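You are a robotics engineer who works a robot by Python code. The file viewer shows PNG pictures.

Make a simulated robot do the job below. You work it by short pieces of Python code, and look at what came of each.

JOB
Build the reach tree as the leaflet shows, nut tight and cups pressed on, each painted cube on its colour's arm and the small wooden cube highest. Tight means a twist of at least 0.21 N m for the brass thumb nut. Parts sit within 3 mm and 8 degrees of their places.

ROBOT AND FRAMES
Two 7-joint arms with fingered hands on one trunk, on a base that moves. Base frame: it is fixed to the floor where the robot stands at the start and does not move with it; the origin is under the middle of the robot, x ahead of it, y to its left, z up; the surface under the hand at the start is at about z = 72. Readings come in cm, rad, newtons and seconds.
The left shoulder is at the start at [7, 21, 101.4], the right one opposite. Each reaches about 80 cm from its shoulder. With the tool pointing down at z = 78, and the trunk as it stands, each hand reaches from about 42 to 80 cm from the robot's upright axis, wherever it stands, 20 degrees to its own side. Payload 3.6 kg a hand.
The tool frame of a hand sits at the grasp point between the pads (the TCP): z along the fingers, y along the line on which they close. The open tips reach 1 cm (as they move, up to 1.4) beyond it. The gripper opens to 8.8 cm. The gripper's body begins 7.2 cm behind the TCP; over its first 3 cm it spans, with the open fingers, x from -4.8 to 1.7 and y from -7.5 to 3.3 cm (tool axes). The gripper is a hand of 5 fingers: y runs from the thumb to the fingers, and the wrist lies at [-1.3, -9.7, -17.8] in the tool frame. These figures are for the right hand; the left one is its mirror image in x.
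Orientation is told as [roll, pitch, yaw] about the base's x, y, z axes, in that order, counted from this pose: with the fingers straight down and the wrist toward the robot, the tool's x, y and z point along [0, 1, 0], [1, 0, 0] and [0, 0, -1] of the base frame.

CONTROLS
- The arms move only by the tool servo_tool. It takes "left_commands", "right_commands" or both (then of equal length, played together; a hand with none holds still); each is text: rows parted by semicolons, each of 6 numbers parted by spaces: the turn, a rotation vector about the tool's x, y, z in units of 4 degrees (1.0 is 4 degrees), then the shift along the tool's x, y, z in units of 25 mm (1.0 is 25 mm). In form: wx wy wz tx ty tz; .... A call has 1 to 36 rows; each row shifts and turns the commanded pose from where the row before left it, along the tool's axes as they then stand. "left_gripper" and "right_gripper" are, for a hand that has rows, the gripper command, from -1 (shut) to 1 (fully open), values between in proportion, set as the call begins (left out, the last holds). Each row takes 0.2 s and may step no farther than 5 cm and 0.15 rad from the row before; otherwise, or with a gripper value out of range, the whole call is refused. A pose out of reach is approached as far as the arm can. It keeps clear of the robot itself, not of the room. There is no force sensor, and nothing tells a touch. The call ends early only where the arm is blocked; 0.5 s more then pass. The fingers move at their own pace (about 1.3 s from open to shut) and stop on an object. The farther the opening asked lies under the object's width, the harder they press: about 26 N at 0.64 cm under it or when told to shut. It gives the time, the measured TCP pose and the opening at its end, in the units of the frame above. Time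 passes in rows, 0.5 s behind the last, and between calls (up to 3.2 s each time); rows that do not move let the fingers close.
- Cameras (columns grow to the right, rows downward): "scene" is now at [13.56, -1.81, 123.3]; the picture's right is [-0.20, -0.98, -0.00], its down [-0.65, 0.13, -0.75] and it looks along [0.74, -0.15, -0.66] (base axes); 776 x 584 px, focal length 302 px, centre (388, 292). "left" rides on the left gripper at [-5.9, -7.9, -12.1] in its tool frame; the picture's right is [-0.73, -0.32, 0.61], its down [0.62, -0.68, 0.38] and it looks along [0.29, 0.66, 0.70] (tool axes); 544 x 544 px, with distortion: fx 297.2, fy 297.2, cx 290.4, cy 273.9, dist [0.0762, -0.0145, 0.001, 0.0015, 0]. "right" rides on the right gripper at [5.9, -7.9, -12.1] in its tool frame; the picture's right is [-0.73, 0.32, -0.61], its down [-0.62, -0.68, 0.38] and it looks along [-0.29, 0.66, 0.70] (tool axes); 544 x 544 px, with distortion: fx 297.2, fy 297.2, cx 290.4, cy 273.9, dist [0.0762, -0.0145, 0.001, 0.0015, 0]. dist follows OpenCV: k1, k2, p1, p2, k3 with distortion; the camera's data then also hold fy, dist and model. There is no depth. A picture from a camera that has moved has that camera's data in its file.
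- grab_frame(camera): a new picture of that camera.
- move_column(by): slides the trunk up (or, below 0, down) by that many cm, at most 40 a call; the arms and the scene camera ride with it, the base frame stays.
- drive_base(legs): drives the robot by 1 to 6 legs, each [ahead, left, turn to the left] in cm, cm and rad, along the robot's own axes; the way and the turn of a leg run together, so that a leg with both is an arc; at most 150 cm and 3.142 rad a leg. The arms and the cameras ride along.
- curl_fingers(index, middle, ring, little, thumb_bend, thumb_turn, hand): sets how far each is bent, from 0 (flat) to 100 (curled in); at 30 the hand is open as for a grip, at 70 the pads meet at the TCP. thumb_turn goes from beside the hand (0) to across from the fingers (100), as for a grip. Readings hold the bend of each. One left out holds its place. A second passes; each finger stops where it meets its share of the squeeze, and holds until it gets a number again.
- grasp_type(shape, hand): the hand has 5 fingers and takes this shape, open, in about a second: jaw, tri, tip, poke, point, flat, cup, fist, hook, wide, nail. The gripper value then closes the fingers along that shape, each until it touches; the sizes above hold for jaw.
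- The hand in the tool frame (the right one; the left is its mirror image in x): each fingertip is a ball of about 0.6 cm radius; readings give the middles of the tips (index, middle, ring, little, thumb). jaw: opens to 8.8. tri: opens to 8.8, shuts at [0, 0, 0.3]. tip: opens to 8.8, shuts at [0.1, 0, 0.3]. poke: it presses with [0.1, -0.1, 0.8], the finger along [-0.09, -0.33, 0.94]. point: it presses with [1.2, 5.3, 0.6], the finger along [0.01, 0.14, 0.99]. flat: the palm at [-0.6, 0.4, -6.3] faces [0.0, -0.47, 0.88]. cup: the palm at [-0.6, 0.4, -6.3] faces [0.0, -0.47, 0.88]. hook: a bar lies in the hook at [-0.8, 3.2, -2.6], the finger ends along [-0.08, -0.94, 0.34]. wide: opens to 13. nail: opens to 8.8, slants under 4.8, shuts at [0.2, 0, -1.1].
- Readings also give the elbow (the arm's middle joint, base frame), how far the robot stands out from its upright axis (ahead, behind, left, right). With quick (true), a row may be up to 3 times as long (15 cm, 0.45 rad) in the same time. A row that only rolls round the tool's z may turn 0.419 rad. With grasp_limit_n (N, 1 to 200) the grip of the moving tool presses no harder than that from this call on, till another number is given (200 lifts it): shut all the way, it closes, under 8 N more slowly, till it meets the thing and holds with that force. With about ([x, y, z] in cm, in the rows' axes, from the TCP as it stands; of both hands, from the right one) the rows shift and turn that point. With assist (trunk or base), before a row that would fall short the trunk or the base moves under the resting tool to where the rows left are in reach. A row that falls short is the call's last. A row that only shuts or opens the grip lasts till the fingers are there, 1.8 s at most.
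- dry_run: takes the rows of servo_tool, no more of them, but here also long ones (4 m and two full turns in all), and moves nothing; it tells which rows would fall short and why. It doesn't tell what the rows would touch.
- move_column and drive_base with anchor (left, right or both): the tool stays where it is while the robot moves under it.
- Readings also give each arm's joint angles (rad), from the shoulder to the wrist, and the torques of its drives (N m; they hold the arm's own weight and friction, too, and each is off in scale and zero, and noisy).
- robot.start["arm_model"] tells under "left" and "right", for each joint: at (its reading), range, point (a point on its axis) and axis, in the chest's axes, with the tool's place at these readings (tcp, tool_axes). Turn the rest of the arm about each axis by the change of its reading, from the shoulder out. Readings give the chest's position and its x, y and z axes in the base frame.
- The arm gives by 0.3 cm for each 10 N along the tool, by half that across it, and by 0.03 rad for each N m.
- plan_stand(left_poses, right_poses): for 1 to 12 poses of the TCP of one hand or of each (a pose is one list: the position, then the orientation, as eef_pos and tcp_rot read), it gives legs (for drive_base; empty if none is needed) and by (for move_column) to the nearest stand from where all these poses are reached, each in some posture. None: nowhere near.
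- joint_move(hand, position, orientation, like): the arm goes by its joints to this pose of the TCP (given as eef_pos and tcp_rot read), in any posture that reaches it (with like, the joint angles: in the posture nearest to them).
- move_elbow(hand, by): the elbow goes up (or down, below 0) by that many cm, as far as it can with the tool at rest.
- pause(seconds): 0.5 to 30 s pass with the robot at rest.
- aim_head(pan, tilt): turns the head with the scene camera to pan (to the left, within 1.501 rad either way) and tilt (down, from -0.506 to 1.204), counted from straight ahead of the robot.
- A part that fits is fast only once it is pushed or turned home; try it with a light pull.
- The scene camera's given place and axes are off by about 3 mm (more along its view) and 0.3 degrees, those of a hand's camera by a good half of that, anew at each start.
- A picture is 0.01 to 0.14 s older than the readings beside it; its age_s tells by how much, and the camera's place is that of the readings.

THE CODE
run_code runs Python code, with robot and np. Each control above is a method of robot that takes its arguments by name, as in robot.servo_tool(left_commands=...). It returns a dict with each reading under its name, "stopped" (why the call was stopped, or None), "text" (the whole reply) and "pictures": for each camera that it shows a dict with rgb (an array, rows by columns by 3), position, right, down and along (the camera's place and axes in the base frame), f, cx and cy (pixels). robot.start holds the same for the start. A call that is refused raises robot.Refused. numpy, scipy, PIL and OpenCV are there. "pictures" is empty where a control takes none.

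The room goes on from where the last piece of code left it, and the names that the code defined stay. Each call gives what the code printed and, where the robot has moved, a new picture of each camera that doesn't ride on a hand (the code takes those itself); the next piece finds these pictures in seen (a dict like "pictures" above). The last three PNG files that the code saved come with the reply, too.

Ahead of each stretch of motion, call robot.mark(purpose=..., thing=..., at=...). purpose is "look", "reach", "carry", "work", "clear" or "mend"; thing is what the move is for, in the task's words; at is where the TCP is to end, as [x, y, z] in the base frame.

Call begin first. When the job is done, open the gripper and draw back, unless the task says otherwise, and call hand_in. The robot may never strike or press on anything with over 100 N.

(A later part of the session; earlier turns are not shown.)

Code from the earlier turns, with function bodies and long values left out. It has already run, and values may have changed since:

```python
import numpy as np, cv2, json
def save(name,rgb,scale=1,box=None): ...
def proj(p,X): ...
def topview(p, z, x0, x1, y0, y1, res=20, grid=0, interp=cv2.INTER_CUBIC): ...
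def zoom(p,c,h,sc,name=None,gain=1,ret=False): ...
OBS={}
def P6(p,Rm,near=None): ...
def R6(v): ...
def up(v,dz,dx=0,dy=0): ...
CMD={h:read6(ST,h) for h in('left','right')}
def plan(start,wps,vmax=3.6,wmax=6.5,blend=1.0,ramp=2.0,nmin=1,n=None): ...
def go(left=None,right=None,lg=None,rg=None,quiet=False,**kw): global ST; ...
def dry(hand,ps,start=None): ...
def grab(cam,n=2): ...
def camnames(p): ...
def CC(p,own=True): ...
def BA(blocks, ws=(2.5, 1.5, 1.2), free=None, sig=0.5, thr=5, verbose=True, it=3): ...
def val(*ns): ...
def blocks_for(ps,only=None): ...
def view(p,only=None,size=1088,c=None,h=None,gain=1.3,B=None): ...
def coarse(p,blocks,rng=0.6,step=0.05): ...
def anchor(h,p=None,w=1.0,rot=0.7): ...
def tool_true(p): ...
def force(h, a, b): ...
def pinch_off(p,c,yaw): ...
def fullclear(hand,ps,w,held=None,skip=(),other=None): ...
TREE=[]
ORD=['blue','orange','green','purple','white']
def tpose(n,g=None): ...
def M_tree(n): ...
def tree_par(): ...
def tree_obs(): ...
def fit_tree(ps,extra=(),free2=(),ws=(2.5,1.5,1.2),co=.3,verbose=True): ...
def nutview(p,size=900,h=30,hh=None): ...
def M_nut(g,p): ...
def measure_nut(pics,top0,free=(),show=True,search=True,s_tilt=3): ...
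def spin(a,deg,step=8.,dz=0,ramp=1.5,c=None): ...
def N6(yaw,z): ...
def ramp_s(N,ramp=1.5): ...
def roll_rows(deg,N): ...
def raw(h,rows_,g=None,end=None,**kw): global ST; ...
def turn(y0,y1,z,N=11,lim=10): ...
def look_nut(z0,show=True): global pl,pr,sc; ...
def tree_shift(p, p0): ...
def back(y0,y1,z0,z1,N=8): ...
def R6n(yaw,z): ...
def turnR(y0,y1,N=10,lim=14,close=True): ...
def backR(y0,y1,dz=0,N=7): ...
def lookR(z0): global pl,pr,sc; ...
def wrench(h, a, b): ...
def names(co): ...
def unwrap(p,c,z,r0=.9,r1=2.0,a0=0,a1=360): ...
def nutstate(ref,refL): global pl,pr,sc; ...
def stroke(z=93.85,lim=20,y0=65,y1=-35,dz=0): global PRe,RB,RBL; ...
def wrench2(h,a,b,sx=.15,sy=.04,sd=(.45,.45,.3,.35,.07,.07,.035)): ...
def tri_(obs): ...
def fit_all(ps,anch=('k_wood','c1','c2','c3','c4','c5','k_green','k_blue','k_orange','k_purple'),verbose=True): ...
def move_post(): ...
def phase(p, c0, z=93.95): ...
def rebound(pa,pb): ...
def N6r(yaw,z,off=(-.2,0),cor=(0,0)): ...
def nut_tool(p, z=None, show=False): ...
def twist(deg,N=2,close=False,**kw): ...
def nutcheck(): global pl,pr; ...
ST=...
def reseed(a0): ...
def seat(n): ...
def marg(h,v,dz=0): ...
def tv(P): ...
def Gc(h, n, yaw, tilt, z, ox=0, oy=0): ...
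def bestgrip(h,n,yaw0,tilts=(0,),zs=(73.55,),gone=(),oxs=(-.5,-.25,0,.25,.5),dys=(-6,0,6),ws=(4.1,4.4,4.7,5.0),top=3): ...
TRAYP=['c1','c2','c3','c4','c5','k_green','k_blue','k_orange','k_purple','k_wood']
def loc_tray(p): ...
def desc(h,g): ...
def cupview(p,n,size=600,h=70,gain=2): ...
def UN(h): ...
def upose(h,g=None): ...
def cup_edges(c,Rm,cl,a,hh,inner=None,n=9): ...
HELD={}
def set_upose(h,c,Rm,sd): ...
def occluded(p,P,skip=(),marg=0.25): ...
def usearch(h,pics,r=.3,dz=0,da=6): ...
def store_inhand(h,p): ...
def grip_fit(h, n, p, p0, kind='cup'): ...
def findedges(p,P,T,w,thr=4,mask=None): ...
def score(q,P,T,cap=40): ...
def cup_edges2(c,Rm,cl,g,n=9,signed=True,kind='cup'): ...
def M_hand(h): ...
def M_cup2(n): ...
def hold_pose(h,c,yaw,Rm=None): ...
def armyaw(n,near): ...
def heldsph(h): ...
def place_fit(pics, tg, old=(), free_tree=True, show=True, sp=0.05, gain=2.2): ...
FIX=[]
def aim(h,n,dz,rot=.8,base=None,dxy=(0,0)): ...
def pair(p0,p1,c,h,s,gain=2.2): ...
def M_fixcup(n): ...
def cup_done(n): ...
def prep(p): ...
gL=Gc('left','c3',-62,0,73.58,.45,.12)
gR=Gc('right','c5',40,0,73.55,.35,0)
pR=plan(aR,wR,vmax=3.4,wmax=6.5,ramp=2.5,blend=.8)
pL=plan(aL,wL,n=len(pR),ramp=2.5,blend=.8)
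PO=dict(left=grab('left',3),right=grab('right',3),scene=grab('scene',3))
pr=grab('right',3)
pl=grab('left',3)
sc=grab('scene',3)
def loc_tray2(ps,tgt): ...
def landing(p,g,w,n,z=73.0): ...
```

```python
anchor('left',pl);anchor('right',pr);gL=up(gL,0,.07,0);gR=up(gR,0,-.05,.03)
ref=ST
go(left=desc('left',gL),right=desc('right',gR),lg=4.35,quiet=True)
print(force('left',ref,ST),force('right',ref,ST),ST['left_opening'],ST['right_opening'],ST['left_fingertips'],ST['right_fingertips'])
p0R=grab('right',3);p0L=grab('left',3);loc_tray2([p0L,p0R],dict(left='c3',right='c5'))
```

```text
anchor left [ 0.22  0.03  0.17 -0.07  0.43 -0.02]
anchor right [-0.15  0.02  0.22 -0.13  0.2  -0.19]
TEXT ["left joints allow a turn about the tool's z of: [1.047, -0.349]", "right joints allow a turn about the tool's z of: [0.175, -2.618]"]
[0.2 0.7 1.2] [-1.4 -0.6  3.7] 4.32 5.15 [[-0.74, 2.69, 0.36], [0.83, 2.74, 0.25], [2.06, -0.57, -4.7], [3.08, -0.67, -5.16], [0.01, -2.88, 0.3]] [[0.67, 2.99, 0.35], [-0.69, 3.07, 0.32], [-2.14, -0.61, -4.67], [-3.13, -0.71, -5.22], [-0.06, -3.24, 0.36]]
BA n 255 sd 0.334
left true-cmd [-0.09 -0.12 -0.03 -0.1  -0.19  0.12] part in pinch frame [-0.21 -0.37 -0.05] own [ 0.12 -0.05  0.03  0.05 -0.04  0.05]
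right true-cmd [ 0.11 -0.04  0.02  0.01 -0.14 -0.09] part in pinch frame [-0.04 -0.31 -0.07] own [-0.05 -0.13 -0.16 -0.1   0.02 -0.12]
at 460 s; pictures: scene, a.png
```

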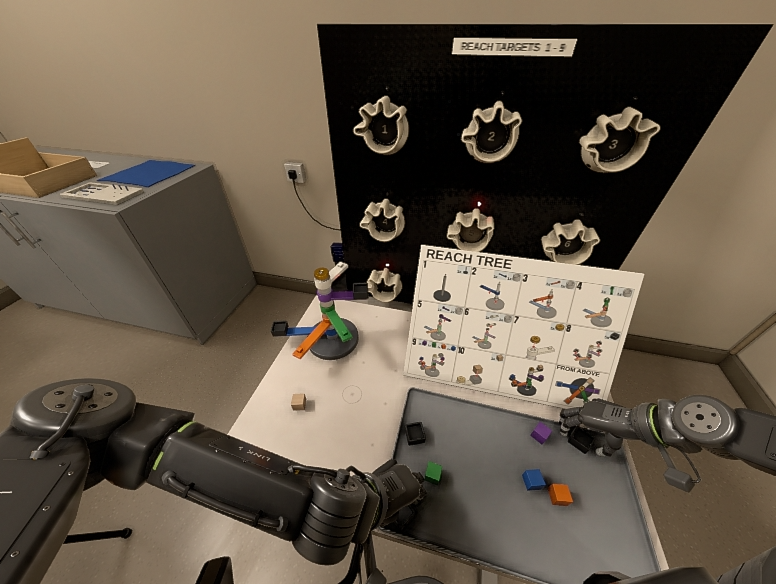

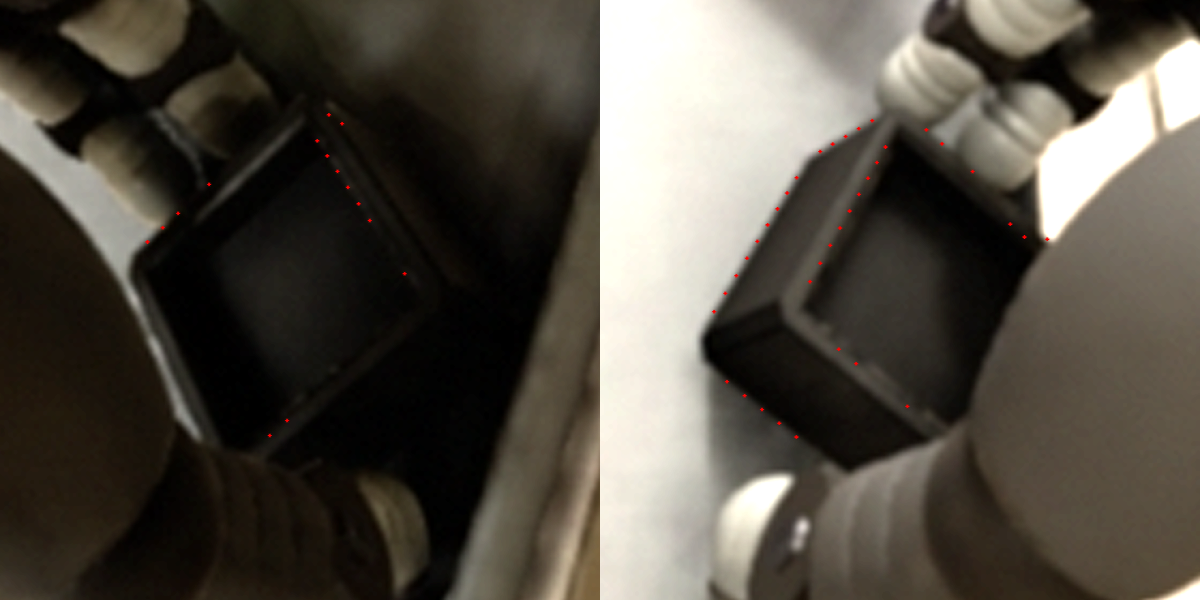

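```python
go(left=[CMD['left'].copy()],right=[CMD['right'].copy()],lg=0,rg=0,grasp_limit_n=10,quiet=True)
print(ST['left_opening'],ST['left_fingertips'],ST['right_opening'],ST['right_fingertips'],ST['clock'])
pr=grab('right',5);pl=grab('left',6)
i1=grip_fit('right','c5',pr,p0R);i2=grip_fit('left','c3',pl,p0L)
save('a.png',np.hstack([i1,(i2.astype(float)*1.6).clip(0,255).astype(np.uint8)]))
```

```text
TEXT ["left joints allow a turn about the tool's z of: [1.047, -0.349]", "right joints allow a turn about the tool's z of: [0.175, -2.618]"]
2.91 [[-0.76, 1.94, 0.29], [0.73, 1.9, 0.26], [2.1, -0.59, -5.28], [2.97, -0.59, -5.67], [0.05, -2.2, 0.24]] 2.68 [[0.71, 1.84, 0.39], [-0.81, 1.69, 0.32], [-2.07, -0.5, -5.03], [-3.07, -0.58, -5.63], [-0.01, -2.25, 0.33]] 461.7
right search [-0.18 -0.24  0.    2.  ]
BA n 34 sd 0.187
 in tool [-0.39 -0.33  1.49] pose [ 60.66 -40.29  72.36  -1.23  -0.28  40.67] hand yaw 39.9
left search [ 0.06 -0.36  0.    2.  ]
BA n 23 sd 0.235
 in tool [-0.47  0.18  1.46] pose [ 54.33  -4.06  72.36  -0.05   0.16 -60.16] hand yaw -61.9
at 462 s; pictures: scene, a.png
```

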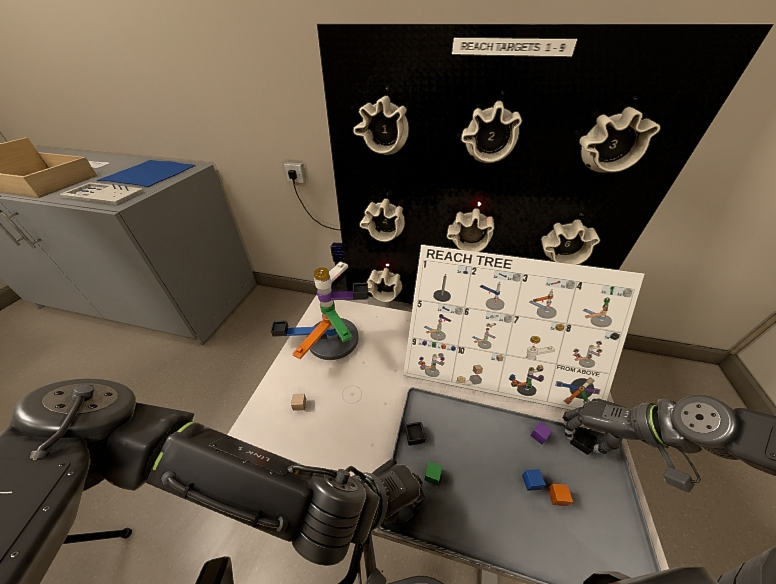

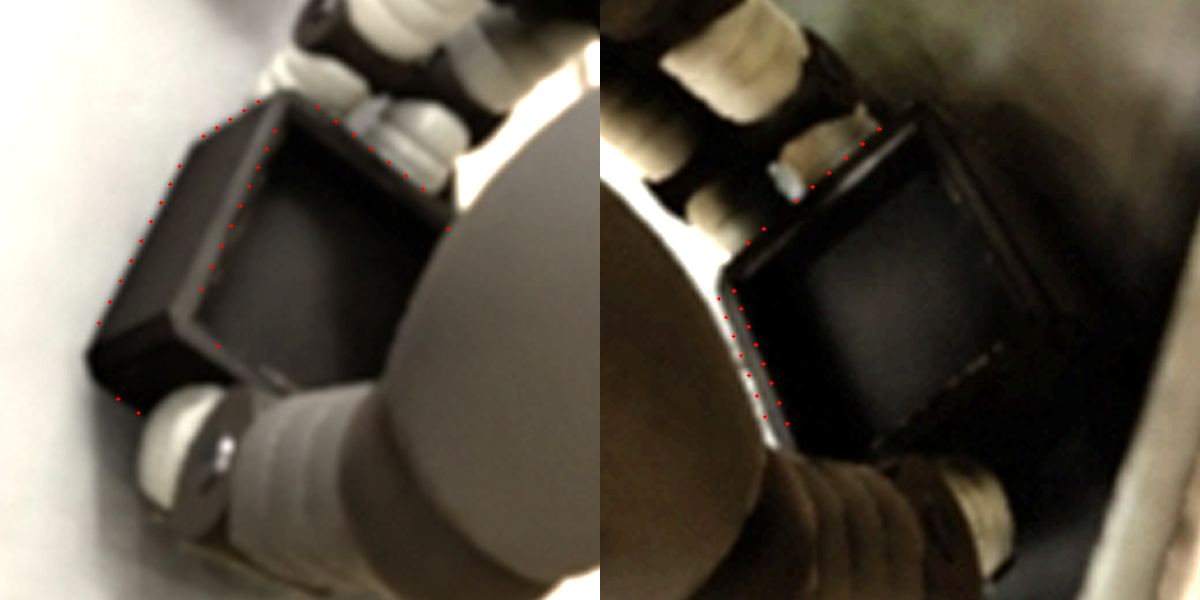

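```python
HELD['left']['c'][1]=-.08
anchor('left',pl);anchor('right',pr)
tL=hold_pose('left',seat('orange')+[0,0,1.7],armyaw('orange',-34));tR=hold_pose('right',seat('white')+[0,0,1.7],armyaw('white',54));print(tL.round(2),tR.round(2))
aL,aR=CMD['left'],CMD['right']
wL=[up(aL,3.6),np.r_[60,1,81,0,0,-56],np.r_[74,11,86.5,0,0,-42],up(tL,2.8,-2.5,-.3),up(tL,1.2),tL]
wR=[up(aR,3.6),np.r_[61,-31,82,0,0,40],np.r_[72,-15,90,0,0,42],np.r_[87,-4,97,0,0,48],up(tR,2.6,-3,-2.5),up(tR,1.2),tR]
pR=plan(aR,wR,vmax=3.2,wmax=6.2,ramp=2.5,blend=.8);pL=plan(aL,wL,ramp=2.5,blend=.8,n=len(pR)-3);pL+=[pL[-1]]*3
print(len(pR),fullclear('left',pL[1:],2.9,heldsph('left'),other=pR[1:]),fullclear('right',pR[1:],2.9,heldsph('right'),other=pL[1:]),sep='\n')
print(dry('left',pL+[up(tL,-2.5)]),dry('right',pR+[up(tR,-2.5)]));print(np.array(pL[:4]).round(1),np.array(pR[:4]).round(1))
```

```text
anchor left [-0.02 -0.07 -0.06 -0.05 -0.15  0.12]
anchor right [ 0.16 -0.06 -0.03 -0.04 -0.01 -0.07]
[ 84.55  13.73  83.1    0.07  -0.2  -35.36] [98.43  3.87 94.53  1.11 -0.68 52.51]
25
[(1.0, 'orange_stud', 'held', 20), (1.14, 'rim2', 'held', 0), (1.26, 'rim1', 'held', 0), (1.63, 'orange_bar', 'held', 20), (1.71, 'table', 'held', 0)]
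[(1.0, 'white_stud', 'held', 23), (1.65, 'white_bar', 'held', 23), (1.71, 'rim0', 'held', 0), (2.33, 'table', 'held', 0), (2.49, 'k_purple', 'index', 0)]
every row is in reach every row is in reach
[[ 54.8  -3.6  74.2  -0.   -0.1 -61.8]
 [ 55.   -3.4  75.3  -0.   -0.1 -61.6]
 [ 55.6  -2.9  76.9  -0.   -0.1 -61. ]
 [ 56.5  -2.1  78.3  -0.   -0.1 -59.9]] [[ 60.7 -39.7  74.4  -0.   -0.   40. ]
 [ 60.7 -39.3  76.   -0.   -0.   40. ]
 [ 60.8 -37.9  78.1  -0.   -0.   40. ]
 [ 60.9 -35.4  79.7  -0.   -0.   40. ]]
at 462 s; pictures: scene
```

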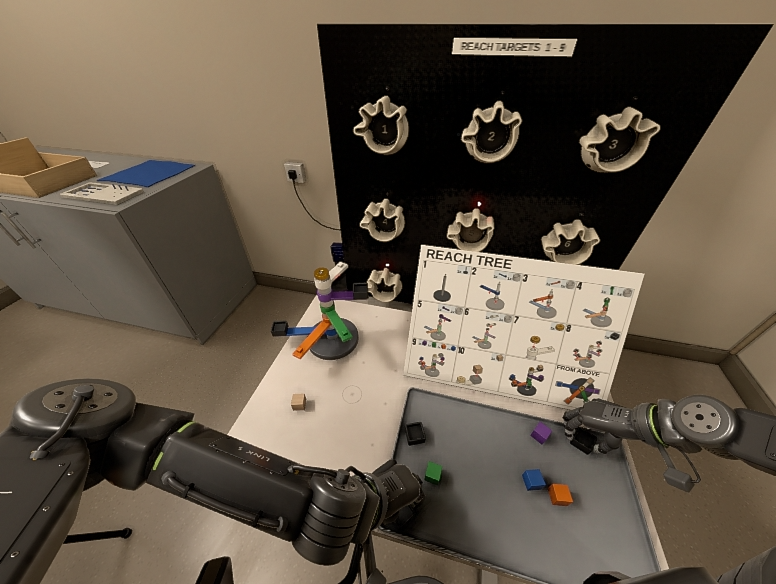

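```python
robot.mark(purpose='carry',thing='cups',at=tR[:3].tolist())
go(left=pL,right=pR);print(ST['left_opening'],ST['right_opening'],ST['left_fingertips'],ST['right_fingertips'])
pr=grab('right',4);pl=grab('left',4);sc=grab('scene',4)
save('b.png',np.hstack([pr['rgb'],pl['rgb']]))
for p in PO.values():
    prep(p);bl=blocks_for([p],['stand']+TREE+FIX);coarse(p,bl,.4);ow=camnames(p)[1];BA(bl,ws=(2,1.5),free=lambda k:k in ow,verbose=False)
place_fit(dict(left=pl,right=pr,scene=sc),dict(left='orange',right='white'),list(PO.values()),sp=.07)
print(val('px','py').round(2),[(n,val(*[n+k for k in 'XYZAPQ']).round(2).tolist()) for n in ORD])
```

```text
TEXT ["left joints allow a turn about the tool's z of: [0.0, -2.094]", "right joints allow a turn about the tool's z of: [1.396, 0.0]"]
left at [ 84.75  13.67  83.12   0.46  -0.34 -35.58] err [ 0.2  -0.06  0.02  0.39 -0.14 -0.22] open 2.9 
   q [1.588, 0.621, -1.967, 1.627, 1.199, -0.586, 0.553] elbow [58.76, 40.38, 111.96]
right at [98.21  4.03 94.37  0.86 -0.46 52.77] err [-0.22  0.16 -0.16 -0.25  0.22  0.26] open 2.57 
   q [1.506, 0.127, -1.388, 0.639, 1.656, -1.016, -0.419] elbow [67.18, -18.34, 111.35]
stopped None t 467.9 chest [28.25, 1.45, 112.73]
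2.9 2.57 [[-0.67, 1.87, 0.29], [0.73, 1.9, 0.26], [2.13, -0.39, -5.58], [3.11, -0.51, -5.93], [0.05, -2.2, 0.24]] [[0.71, 1.84, 0.39], [-0.81, 1.69, 0.32], [-2.08, -0.47, -5.57], [-3.15, -0.29, -5.92], [-0.01, -2.25, 0.33]]
BA n 1923 sd 0.303
left orange off (radial,tang,up) [-0.19  0.21  1.74] world [ 0.04 -0.29  1.74] yaw 1.0 tilt [ 1.2 -1.4] inhand [-0.48 -0.08  1.43] chg [-0.01  0.   -0.03] se [0.03 0.01 0.03 0.4  0.39 0.39] 
    tool-cmd [ 0.12 -0.08 -0.02  0.41 -0.21 -0.44]
right white off (radial,tang,up) [-0.25  0.07  1.55] world [-0.15  0.2   1.55] yaw 0.7 tilt [-0.3  0.3] inhand [-0.4  -0.3   1.47] chg [-0.01  0.03 -0.02] se [0.02 0.01 0.01 0.3  0.38 0.47] 
    tool-cmd [-0.19  0.21 -0.2  -0.1   0.05  0.27]
[93.33  7.33] [('blue', [-0.01, 0.02, 75.49, 85.67, 0.16, 0.32]), ('orange', [0.02, -0.01, 79.25, 145.24, 0.26, 0.05]), ('green', [0.02, -0.0, 83.03, 203.62, 0.35, 0.35]), ('purple', [-0.02, 0.02, 86.84, 264.88, 0.77, -0.25]), ('white', [-0.0, 0.0, 90.58, 323.06, -0.08, -0.11])]
at 468 s; pictures: scene, b.png, a.png
```

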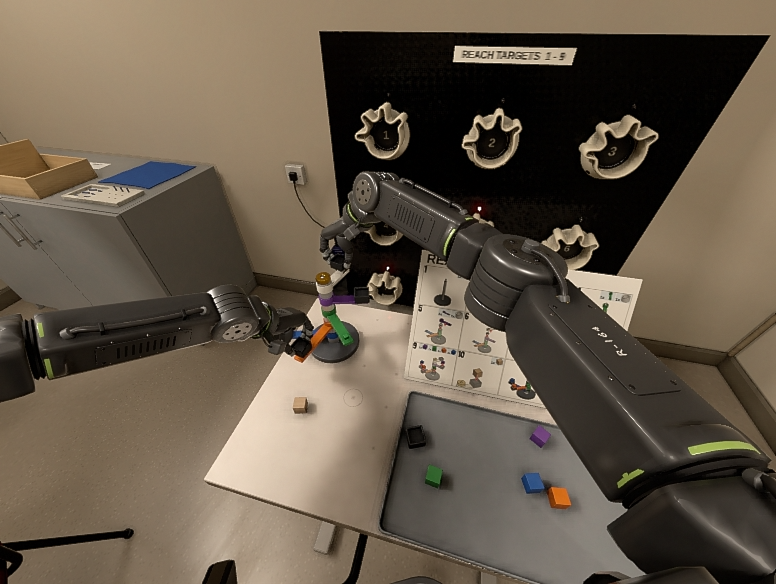

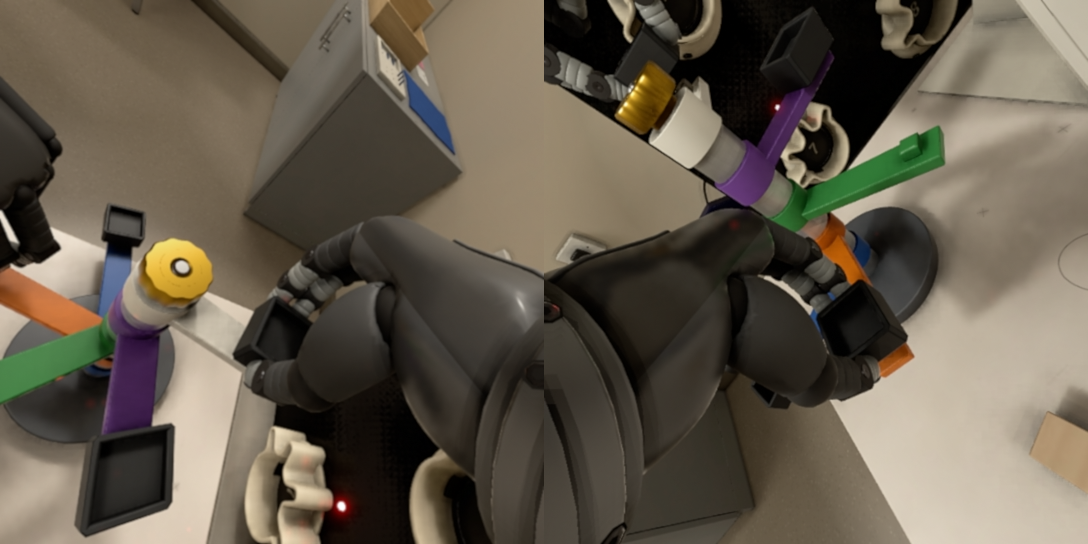

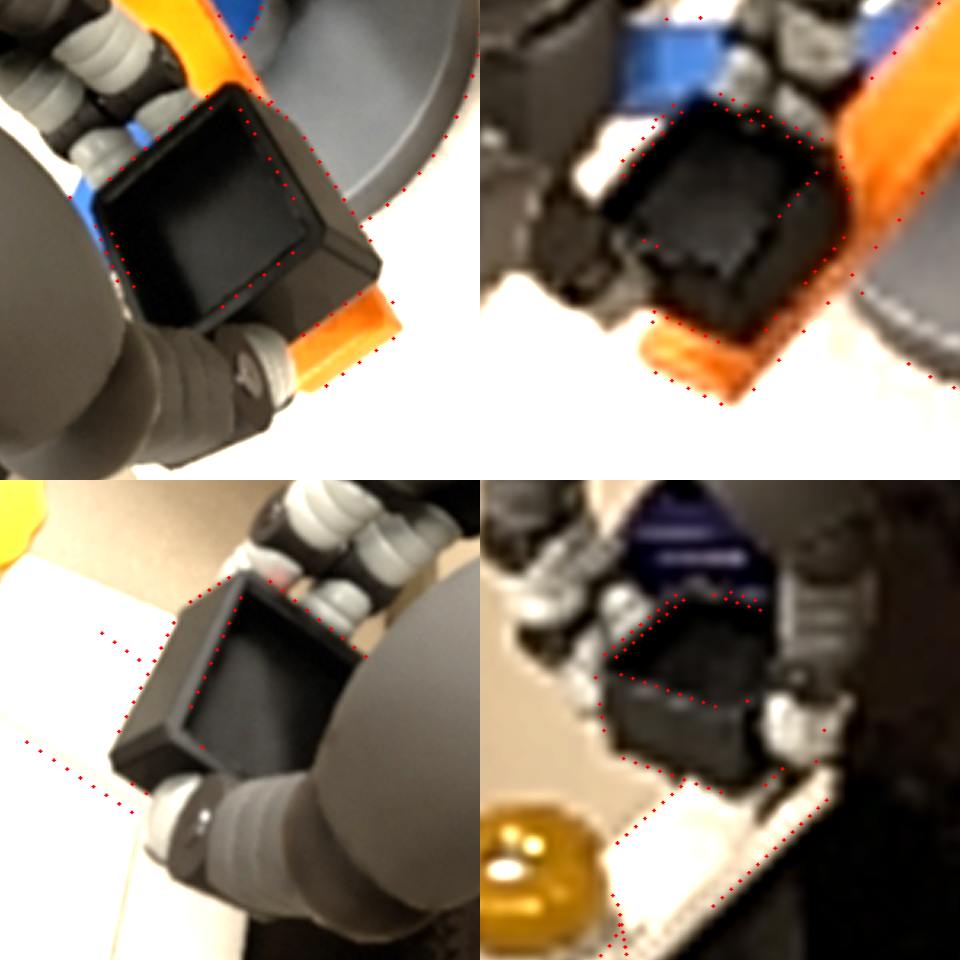

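```python
save('b.png',np.hstack([zoom(pl,(125,108),50,6,gain=1.5)[0],zoom(pl,(255,55),50,6,gain=2.2)[0]]));PSIDE=pl
tL=aim('left','orange',.85);tR=aim('right','white',.85);print((tL-CMD['left']).round(2),(tR-CMD['right']).round(2))
go(left=plan(CMD['left'],[tL],n=3),right=plan(CMD['right'],[tR],n=3),quiet=True);REF=ST
pr=grab('right',4);pl=grab('left',4);sc=grab('scene',4)
place_fit(dict(left=pl,right=pr,scene=sc),dict(left='orange',right='white'),free_tree=False)
```

```text
[-0.    0.31 -0.9  -1.42  0.38 -0.77] [ 0.15 -0.21 -0.7  -0.07 -0.33 -0.53]
TEXT ["left joints allow a turn about the tool's z of: [0.0, -2.269]", "right joints allow a turn about the tool's z of: [1.396, 0.0]"]
BA n 1134 sd 0.323
left orange off (radial,tang,up) [0.01 0.05 0.87] world [-0.03 -0.04  0.87] yaw 0.4 tilt [ 0.6 -0.1] inhand [-0.48 -0.09  1.43] chg [-0.   -0.01 -0.01] se [0.02 0.01 0.03 0.36 0.36 0.37] 
    tool-cmd [ 0.1  -0.12 -0.01  0.17 -0.04 -0.18]
right white off (radial,tang,up) [ 0.02 -0.08  0.8 ] world [-0.03 -0.07  0.8 ] yaw -0.2 tilt [-1.4 -0.6] inhand [-0.41 -0.33  1.43] chg [-0.01 -0.03 -0.03] se [0.02 0.01 0.02 0.51 0.44 0.39] 
    tool-cmd [-0.2   0.18 -0.28 -0.    0.45  0.33]
at 469 s; pictures: scene, b.png, a.png
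```

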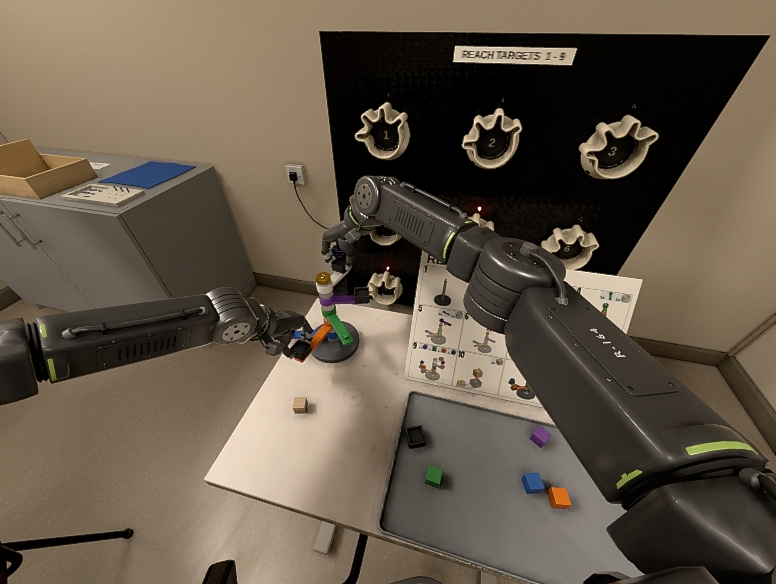

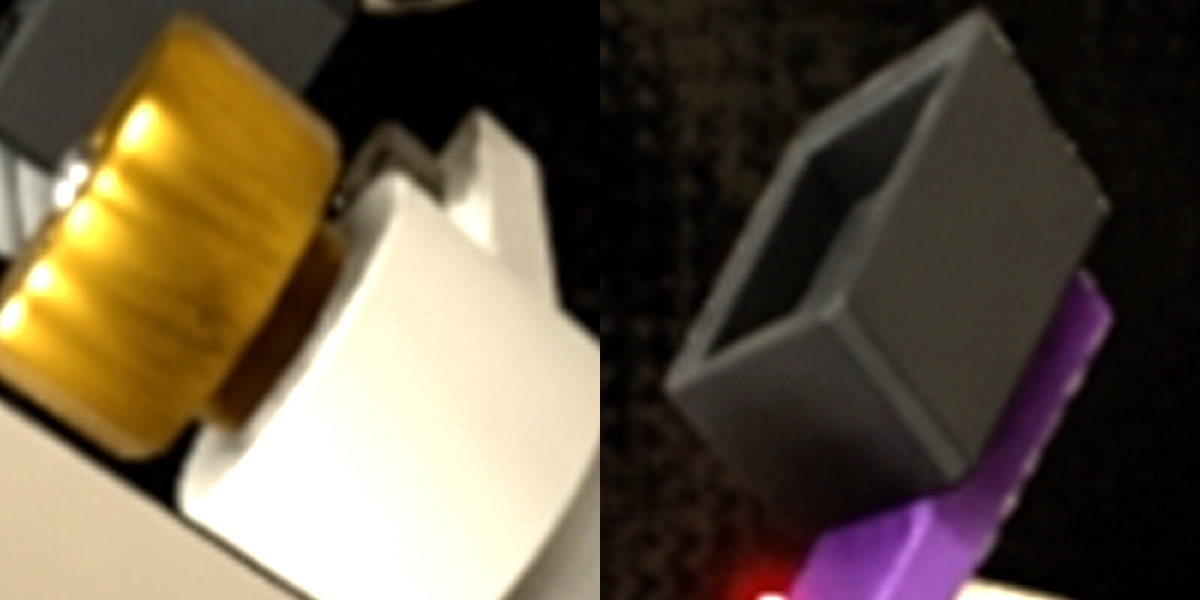

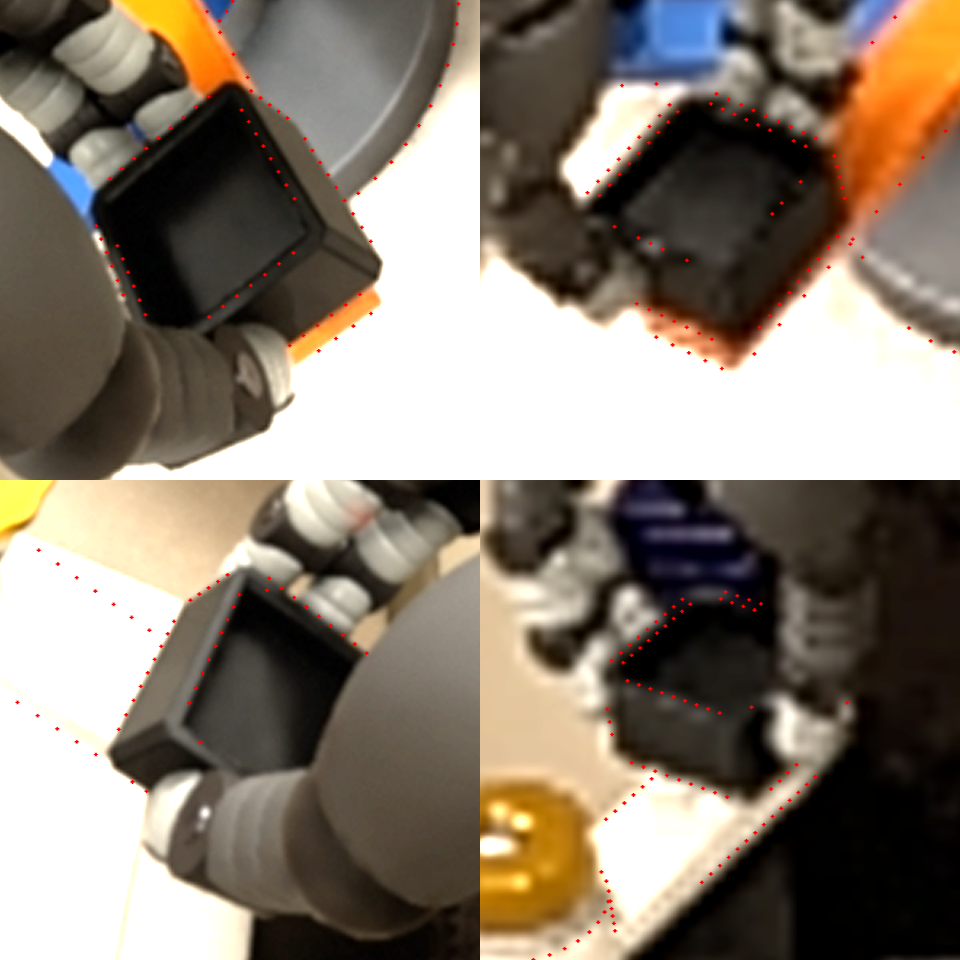

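```python
robot.mark(purpose='work',thing='cups (press on the studs)',at=up(CMD['right'],-1.3)[:3].tolist())
a,b=CMD['left'].copy(),CMD['right'].copy()
go(left=[up(a,-.2,.02,.03),up(a,-.45,.02,.03),up(a,-.66,.02,.03)],right=[up(b,-.15,.03,.06),up(b,-.4,.03,.06),up(b,-.6,.03,.06)],quiet=True)
fl,fr_=force('left',REF,ST),force('right',REF,ST);print(fl,fr_,ST['left_opening'],ST['right_opening'])
if fl[2]<2.5 and fr_[2]<2.5:
    a,b=CMD['left'].copy(),CMD['right'].copy()
    go(left=[up(a,-.3),up(a,-.6),up(a,-.8)],right=[up(b,-.3),up(b,-.6),up(b,-.8)],quiet=True)
    print(force('left',REF,ST),force('right',REF,ST),ST['left_opening'],ST['right_opening'],ST['left_fingertips'],ST['right_fingertips'])
pr=grab('right',4);pl=grab('left',4);sc=grab('scene',4)
place_fit(dict(left=pl,right=pr,scene=sc),dict(left='orange',right='white'),free_tree=False,sp=.1)
save('b.png',zoom(pl,(125,80),70,6,gain=1.8)[0])
```

```text
TEXT ["left joints allow a turn about the tool's z of: [0.0, -2.269]", "right joints allow a turn about the tool's z of: [1.396, 0.0]"]
[ 1.  -0.6 -0.6] [ 1.  -0.2 -0.3] 2.89 2.57
TEXT ["left joints allow a turn about the tool's z of: [0.0, -2.269]", "right joints allow a turn about the tool's z of: [1.396, 0.0]"]
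[ 1.4  0.1 10.9] [ 1.7 -1.   9.4] 2.79 2.57 [[-0.67, 1.87, 0.29], [0.79, 1.87, 0.33], [2.07, -0.27, -5.51], [3.09, -0.37, -5.88], [0.05, -2.2, 0.24]] [[0.71, 1.84, 0.39], [-0.81, 1.69, 0.32], [-2.08, -0.47, -5.57], [-2.96, -0.44, -5.93], [-0.07, -2.13, 0.27]]
BA n 1049 sd 0.318
left orange off (radial,tang,up) [-0.06 -0.07 -0.12] world [ 0.09  0.02 -0.12] yaw 0.8 tilt [0.5 0.6] inhand [-0.4  -0.05  1.51] chg [0.08 0.04 0.08] se [0.03 0.01 0.03 0.41 0.4  0.4 ] 
    tool-cmd [ 0.12 -0.12  0.55  0.22 -0.34 -0.17]
right white off (radial,tang,up) [0.08 0.02 0.  ] world [ 0.08 -0.03  0.  ] yaw -0.1 tilt [-0.1  0.8] inhand [-0.44 -0.33  1.36] chg [-0.03  0.   -0.07] se [0.03 0.02 0.04 0.62 0.46 0.43] 
    tool-cmd [-0.16  0.17  0.24 -0.18  0.16  0.38]
at 471 s; pictures: scene, a.png, b.png
```

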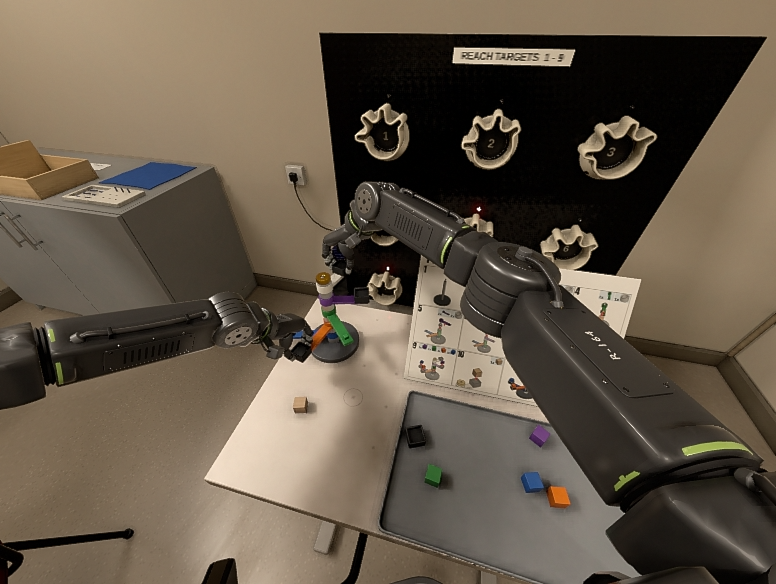

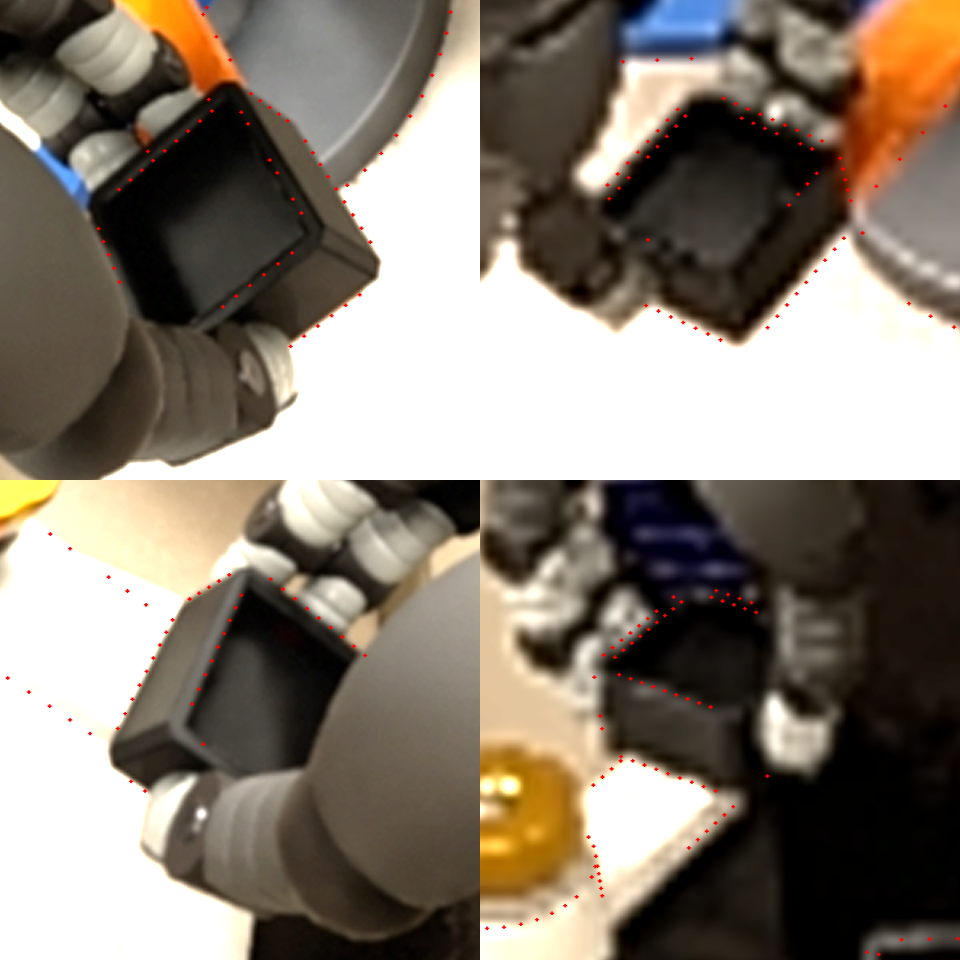

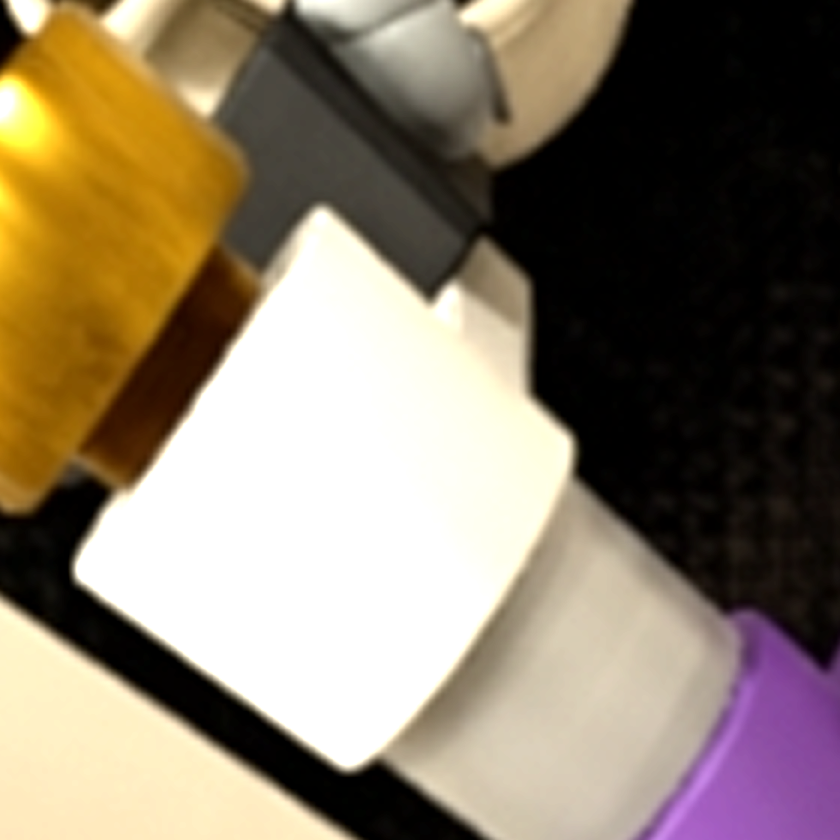

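```python
P13=dict(left=pl,right=pr,scene=sc)
a,b=CMD['left'].copy(),CMD['right'].copy()
go(left=[up(a,-.17)],right=[up(b,-.24)],quiet=True);print(force('left',REF,ST),force('right',REF,ST))
go(left=[up(a,.4),up(a,.78)],right=[up(b,.35),up(b,.72)],quiet=True);print(force('left',REF,ST),force('right',REF,ST),ST['left_opening'],ST['right_opening'])
pr=grab('right',4);pl=grab('left',4);sc=grab('scene',4)
place_fit(dict(left=pl,right=pr,scene=sc),dict(left='orange',right='white'),free_tree=False,sp=.1,show=False)
save('a.png',np.vstack([pair(P13['left'],pl,(325,300),45,5.4,1.4),pair(P13['right'],pr,(235,335),45,5.4,1.1)]));save('b.png',pair(P13['left'],pl,(125,60),45,6,1.6))
```

```text
TEXT ["left joints allow a turn about the tool's z of: [0.0, -2.269]", "right joints allow a turn about the tool's z of: [1.396, 0.0]"]
[ 2.8 -0.3 12.2] [ 1.5 -1.2 13.3]
TEXT ["left joints allow a turn about the tool's z of: [0.0, -2.269]", "right joints allow a turn about the tool's z of: [1.396, 0.0]"]
[ 2.7 -1.7 -1.6] [ 0.  -0.1 -2.9] 2.7 2.51
BA n 1065 sd 0.323
left orange off (radial,tang,up) [ 0.04 -0.03  0.19] world [-0.01  0.05  0.19] yaw 0.5 tilt [ 0.3 -0.7] inhand [-0.48 -0.09  1.37] chg [-0.08 -0.04 -0.14] se [0.03 0.01 0.03 0.39 0.38 0.38] 
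    tool-cmd [ 0.1  -0.06 -0.06  0.15 -0.2  -0.27]
right white off (radial,tang,up) [ 0.06 -0.09  0.14] world [-0.01 -0.11  0.14] yaw -1.0 tilt [-1.8  1.3] inhand [-0.37 -0.47  1.34] chg [ 0.07 -0.14 -0.02] se [0.02 0.01 0.02 0.58 0.47 0.46] 
    tool-cmd [-0.09  0.17 -0.35 -0.08  0.28  0.34]
at 473 s; pictures: scene, a.png, b.png
```

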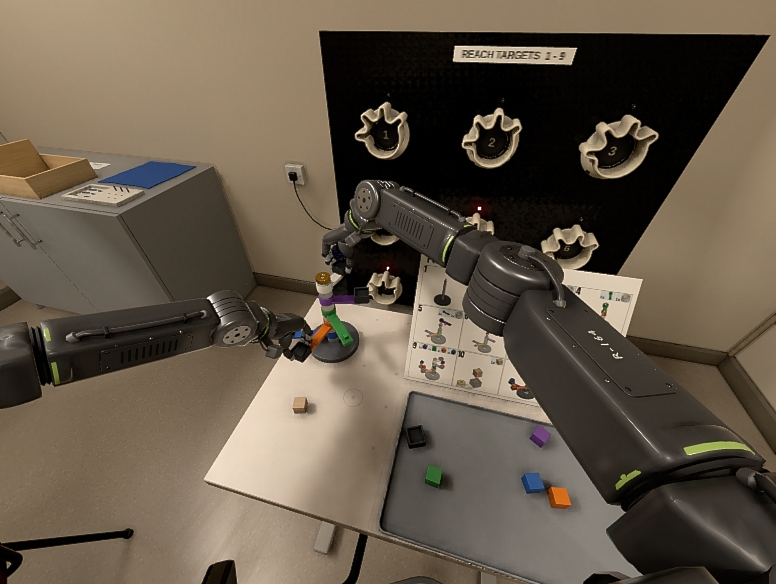

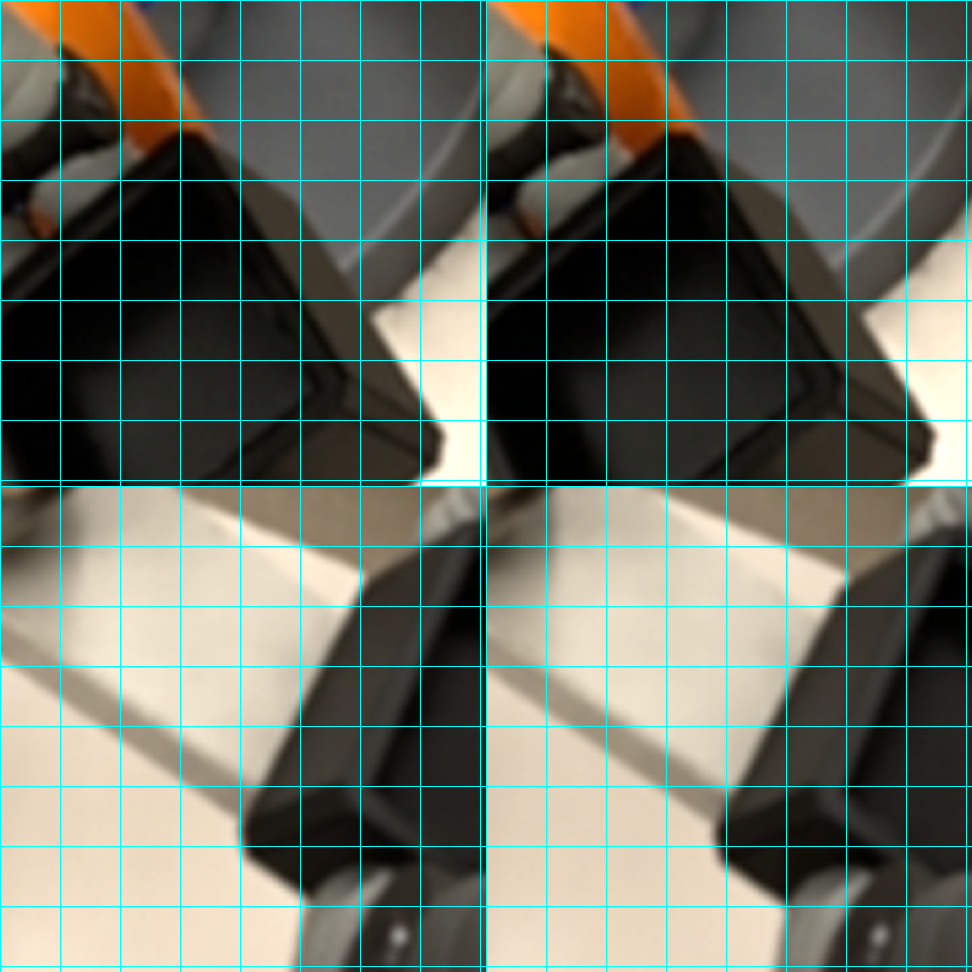

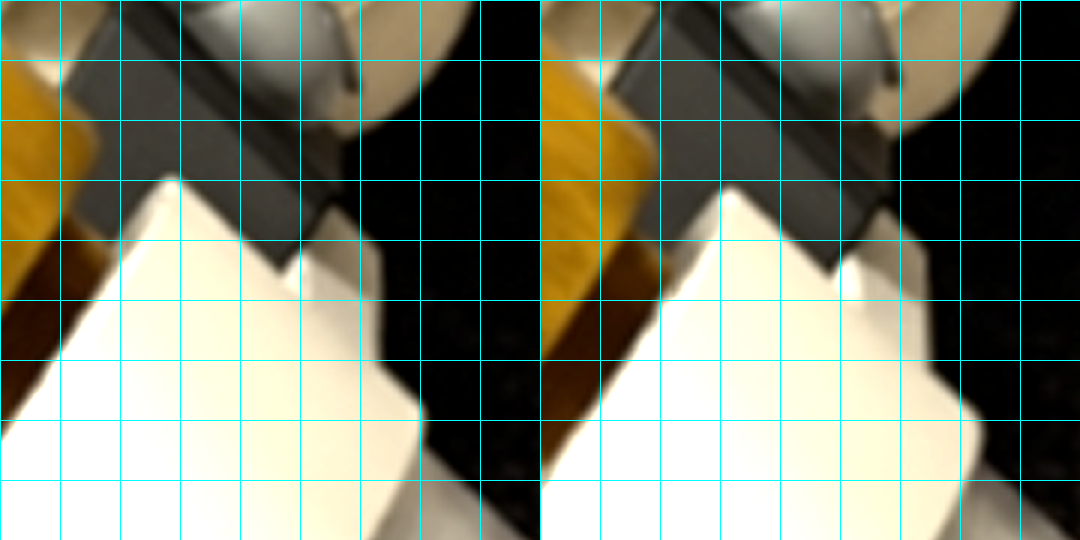

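```python
a,b=CMD['left'].copy(),CMD['right'].copy()
go(left=[up(a,.22)],right=[up(b,.17)],quiet=True);print(force('left',REF,ST),force('right',REF,ST),ST['left_opening'],ST['right_opening'])
pr=grab('right',4);pl=grab('left',4);sc=grab('scene',4)
save('a.png',np.vstack([pair(P13['left'],pl,(325,300),45,5.4,1.4),pair(P13['right'],pr,(235,335),45,5.4,1.1)]));save('b.png',pair(P13['left'],pl,(125,60),45,6,1.6))
```

```text
TEXT ["left joints allow a turn about the tool's z of: [0.0, -2.269]", "right joints allow a turn about the tool's z of: [1.571, 0.0]"]
[ 3.5 -2.1 -5.8] [-0.   0.9 -7. ] 2.69 2.49
at 473 s; pictures: scene, a.png, b.png
```

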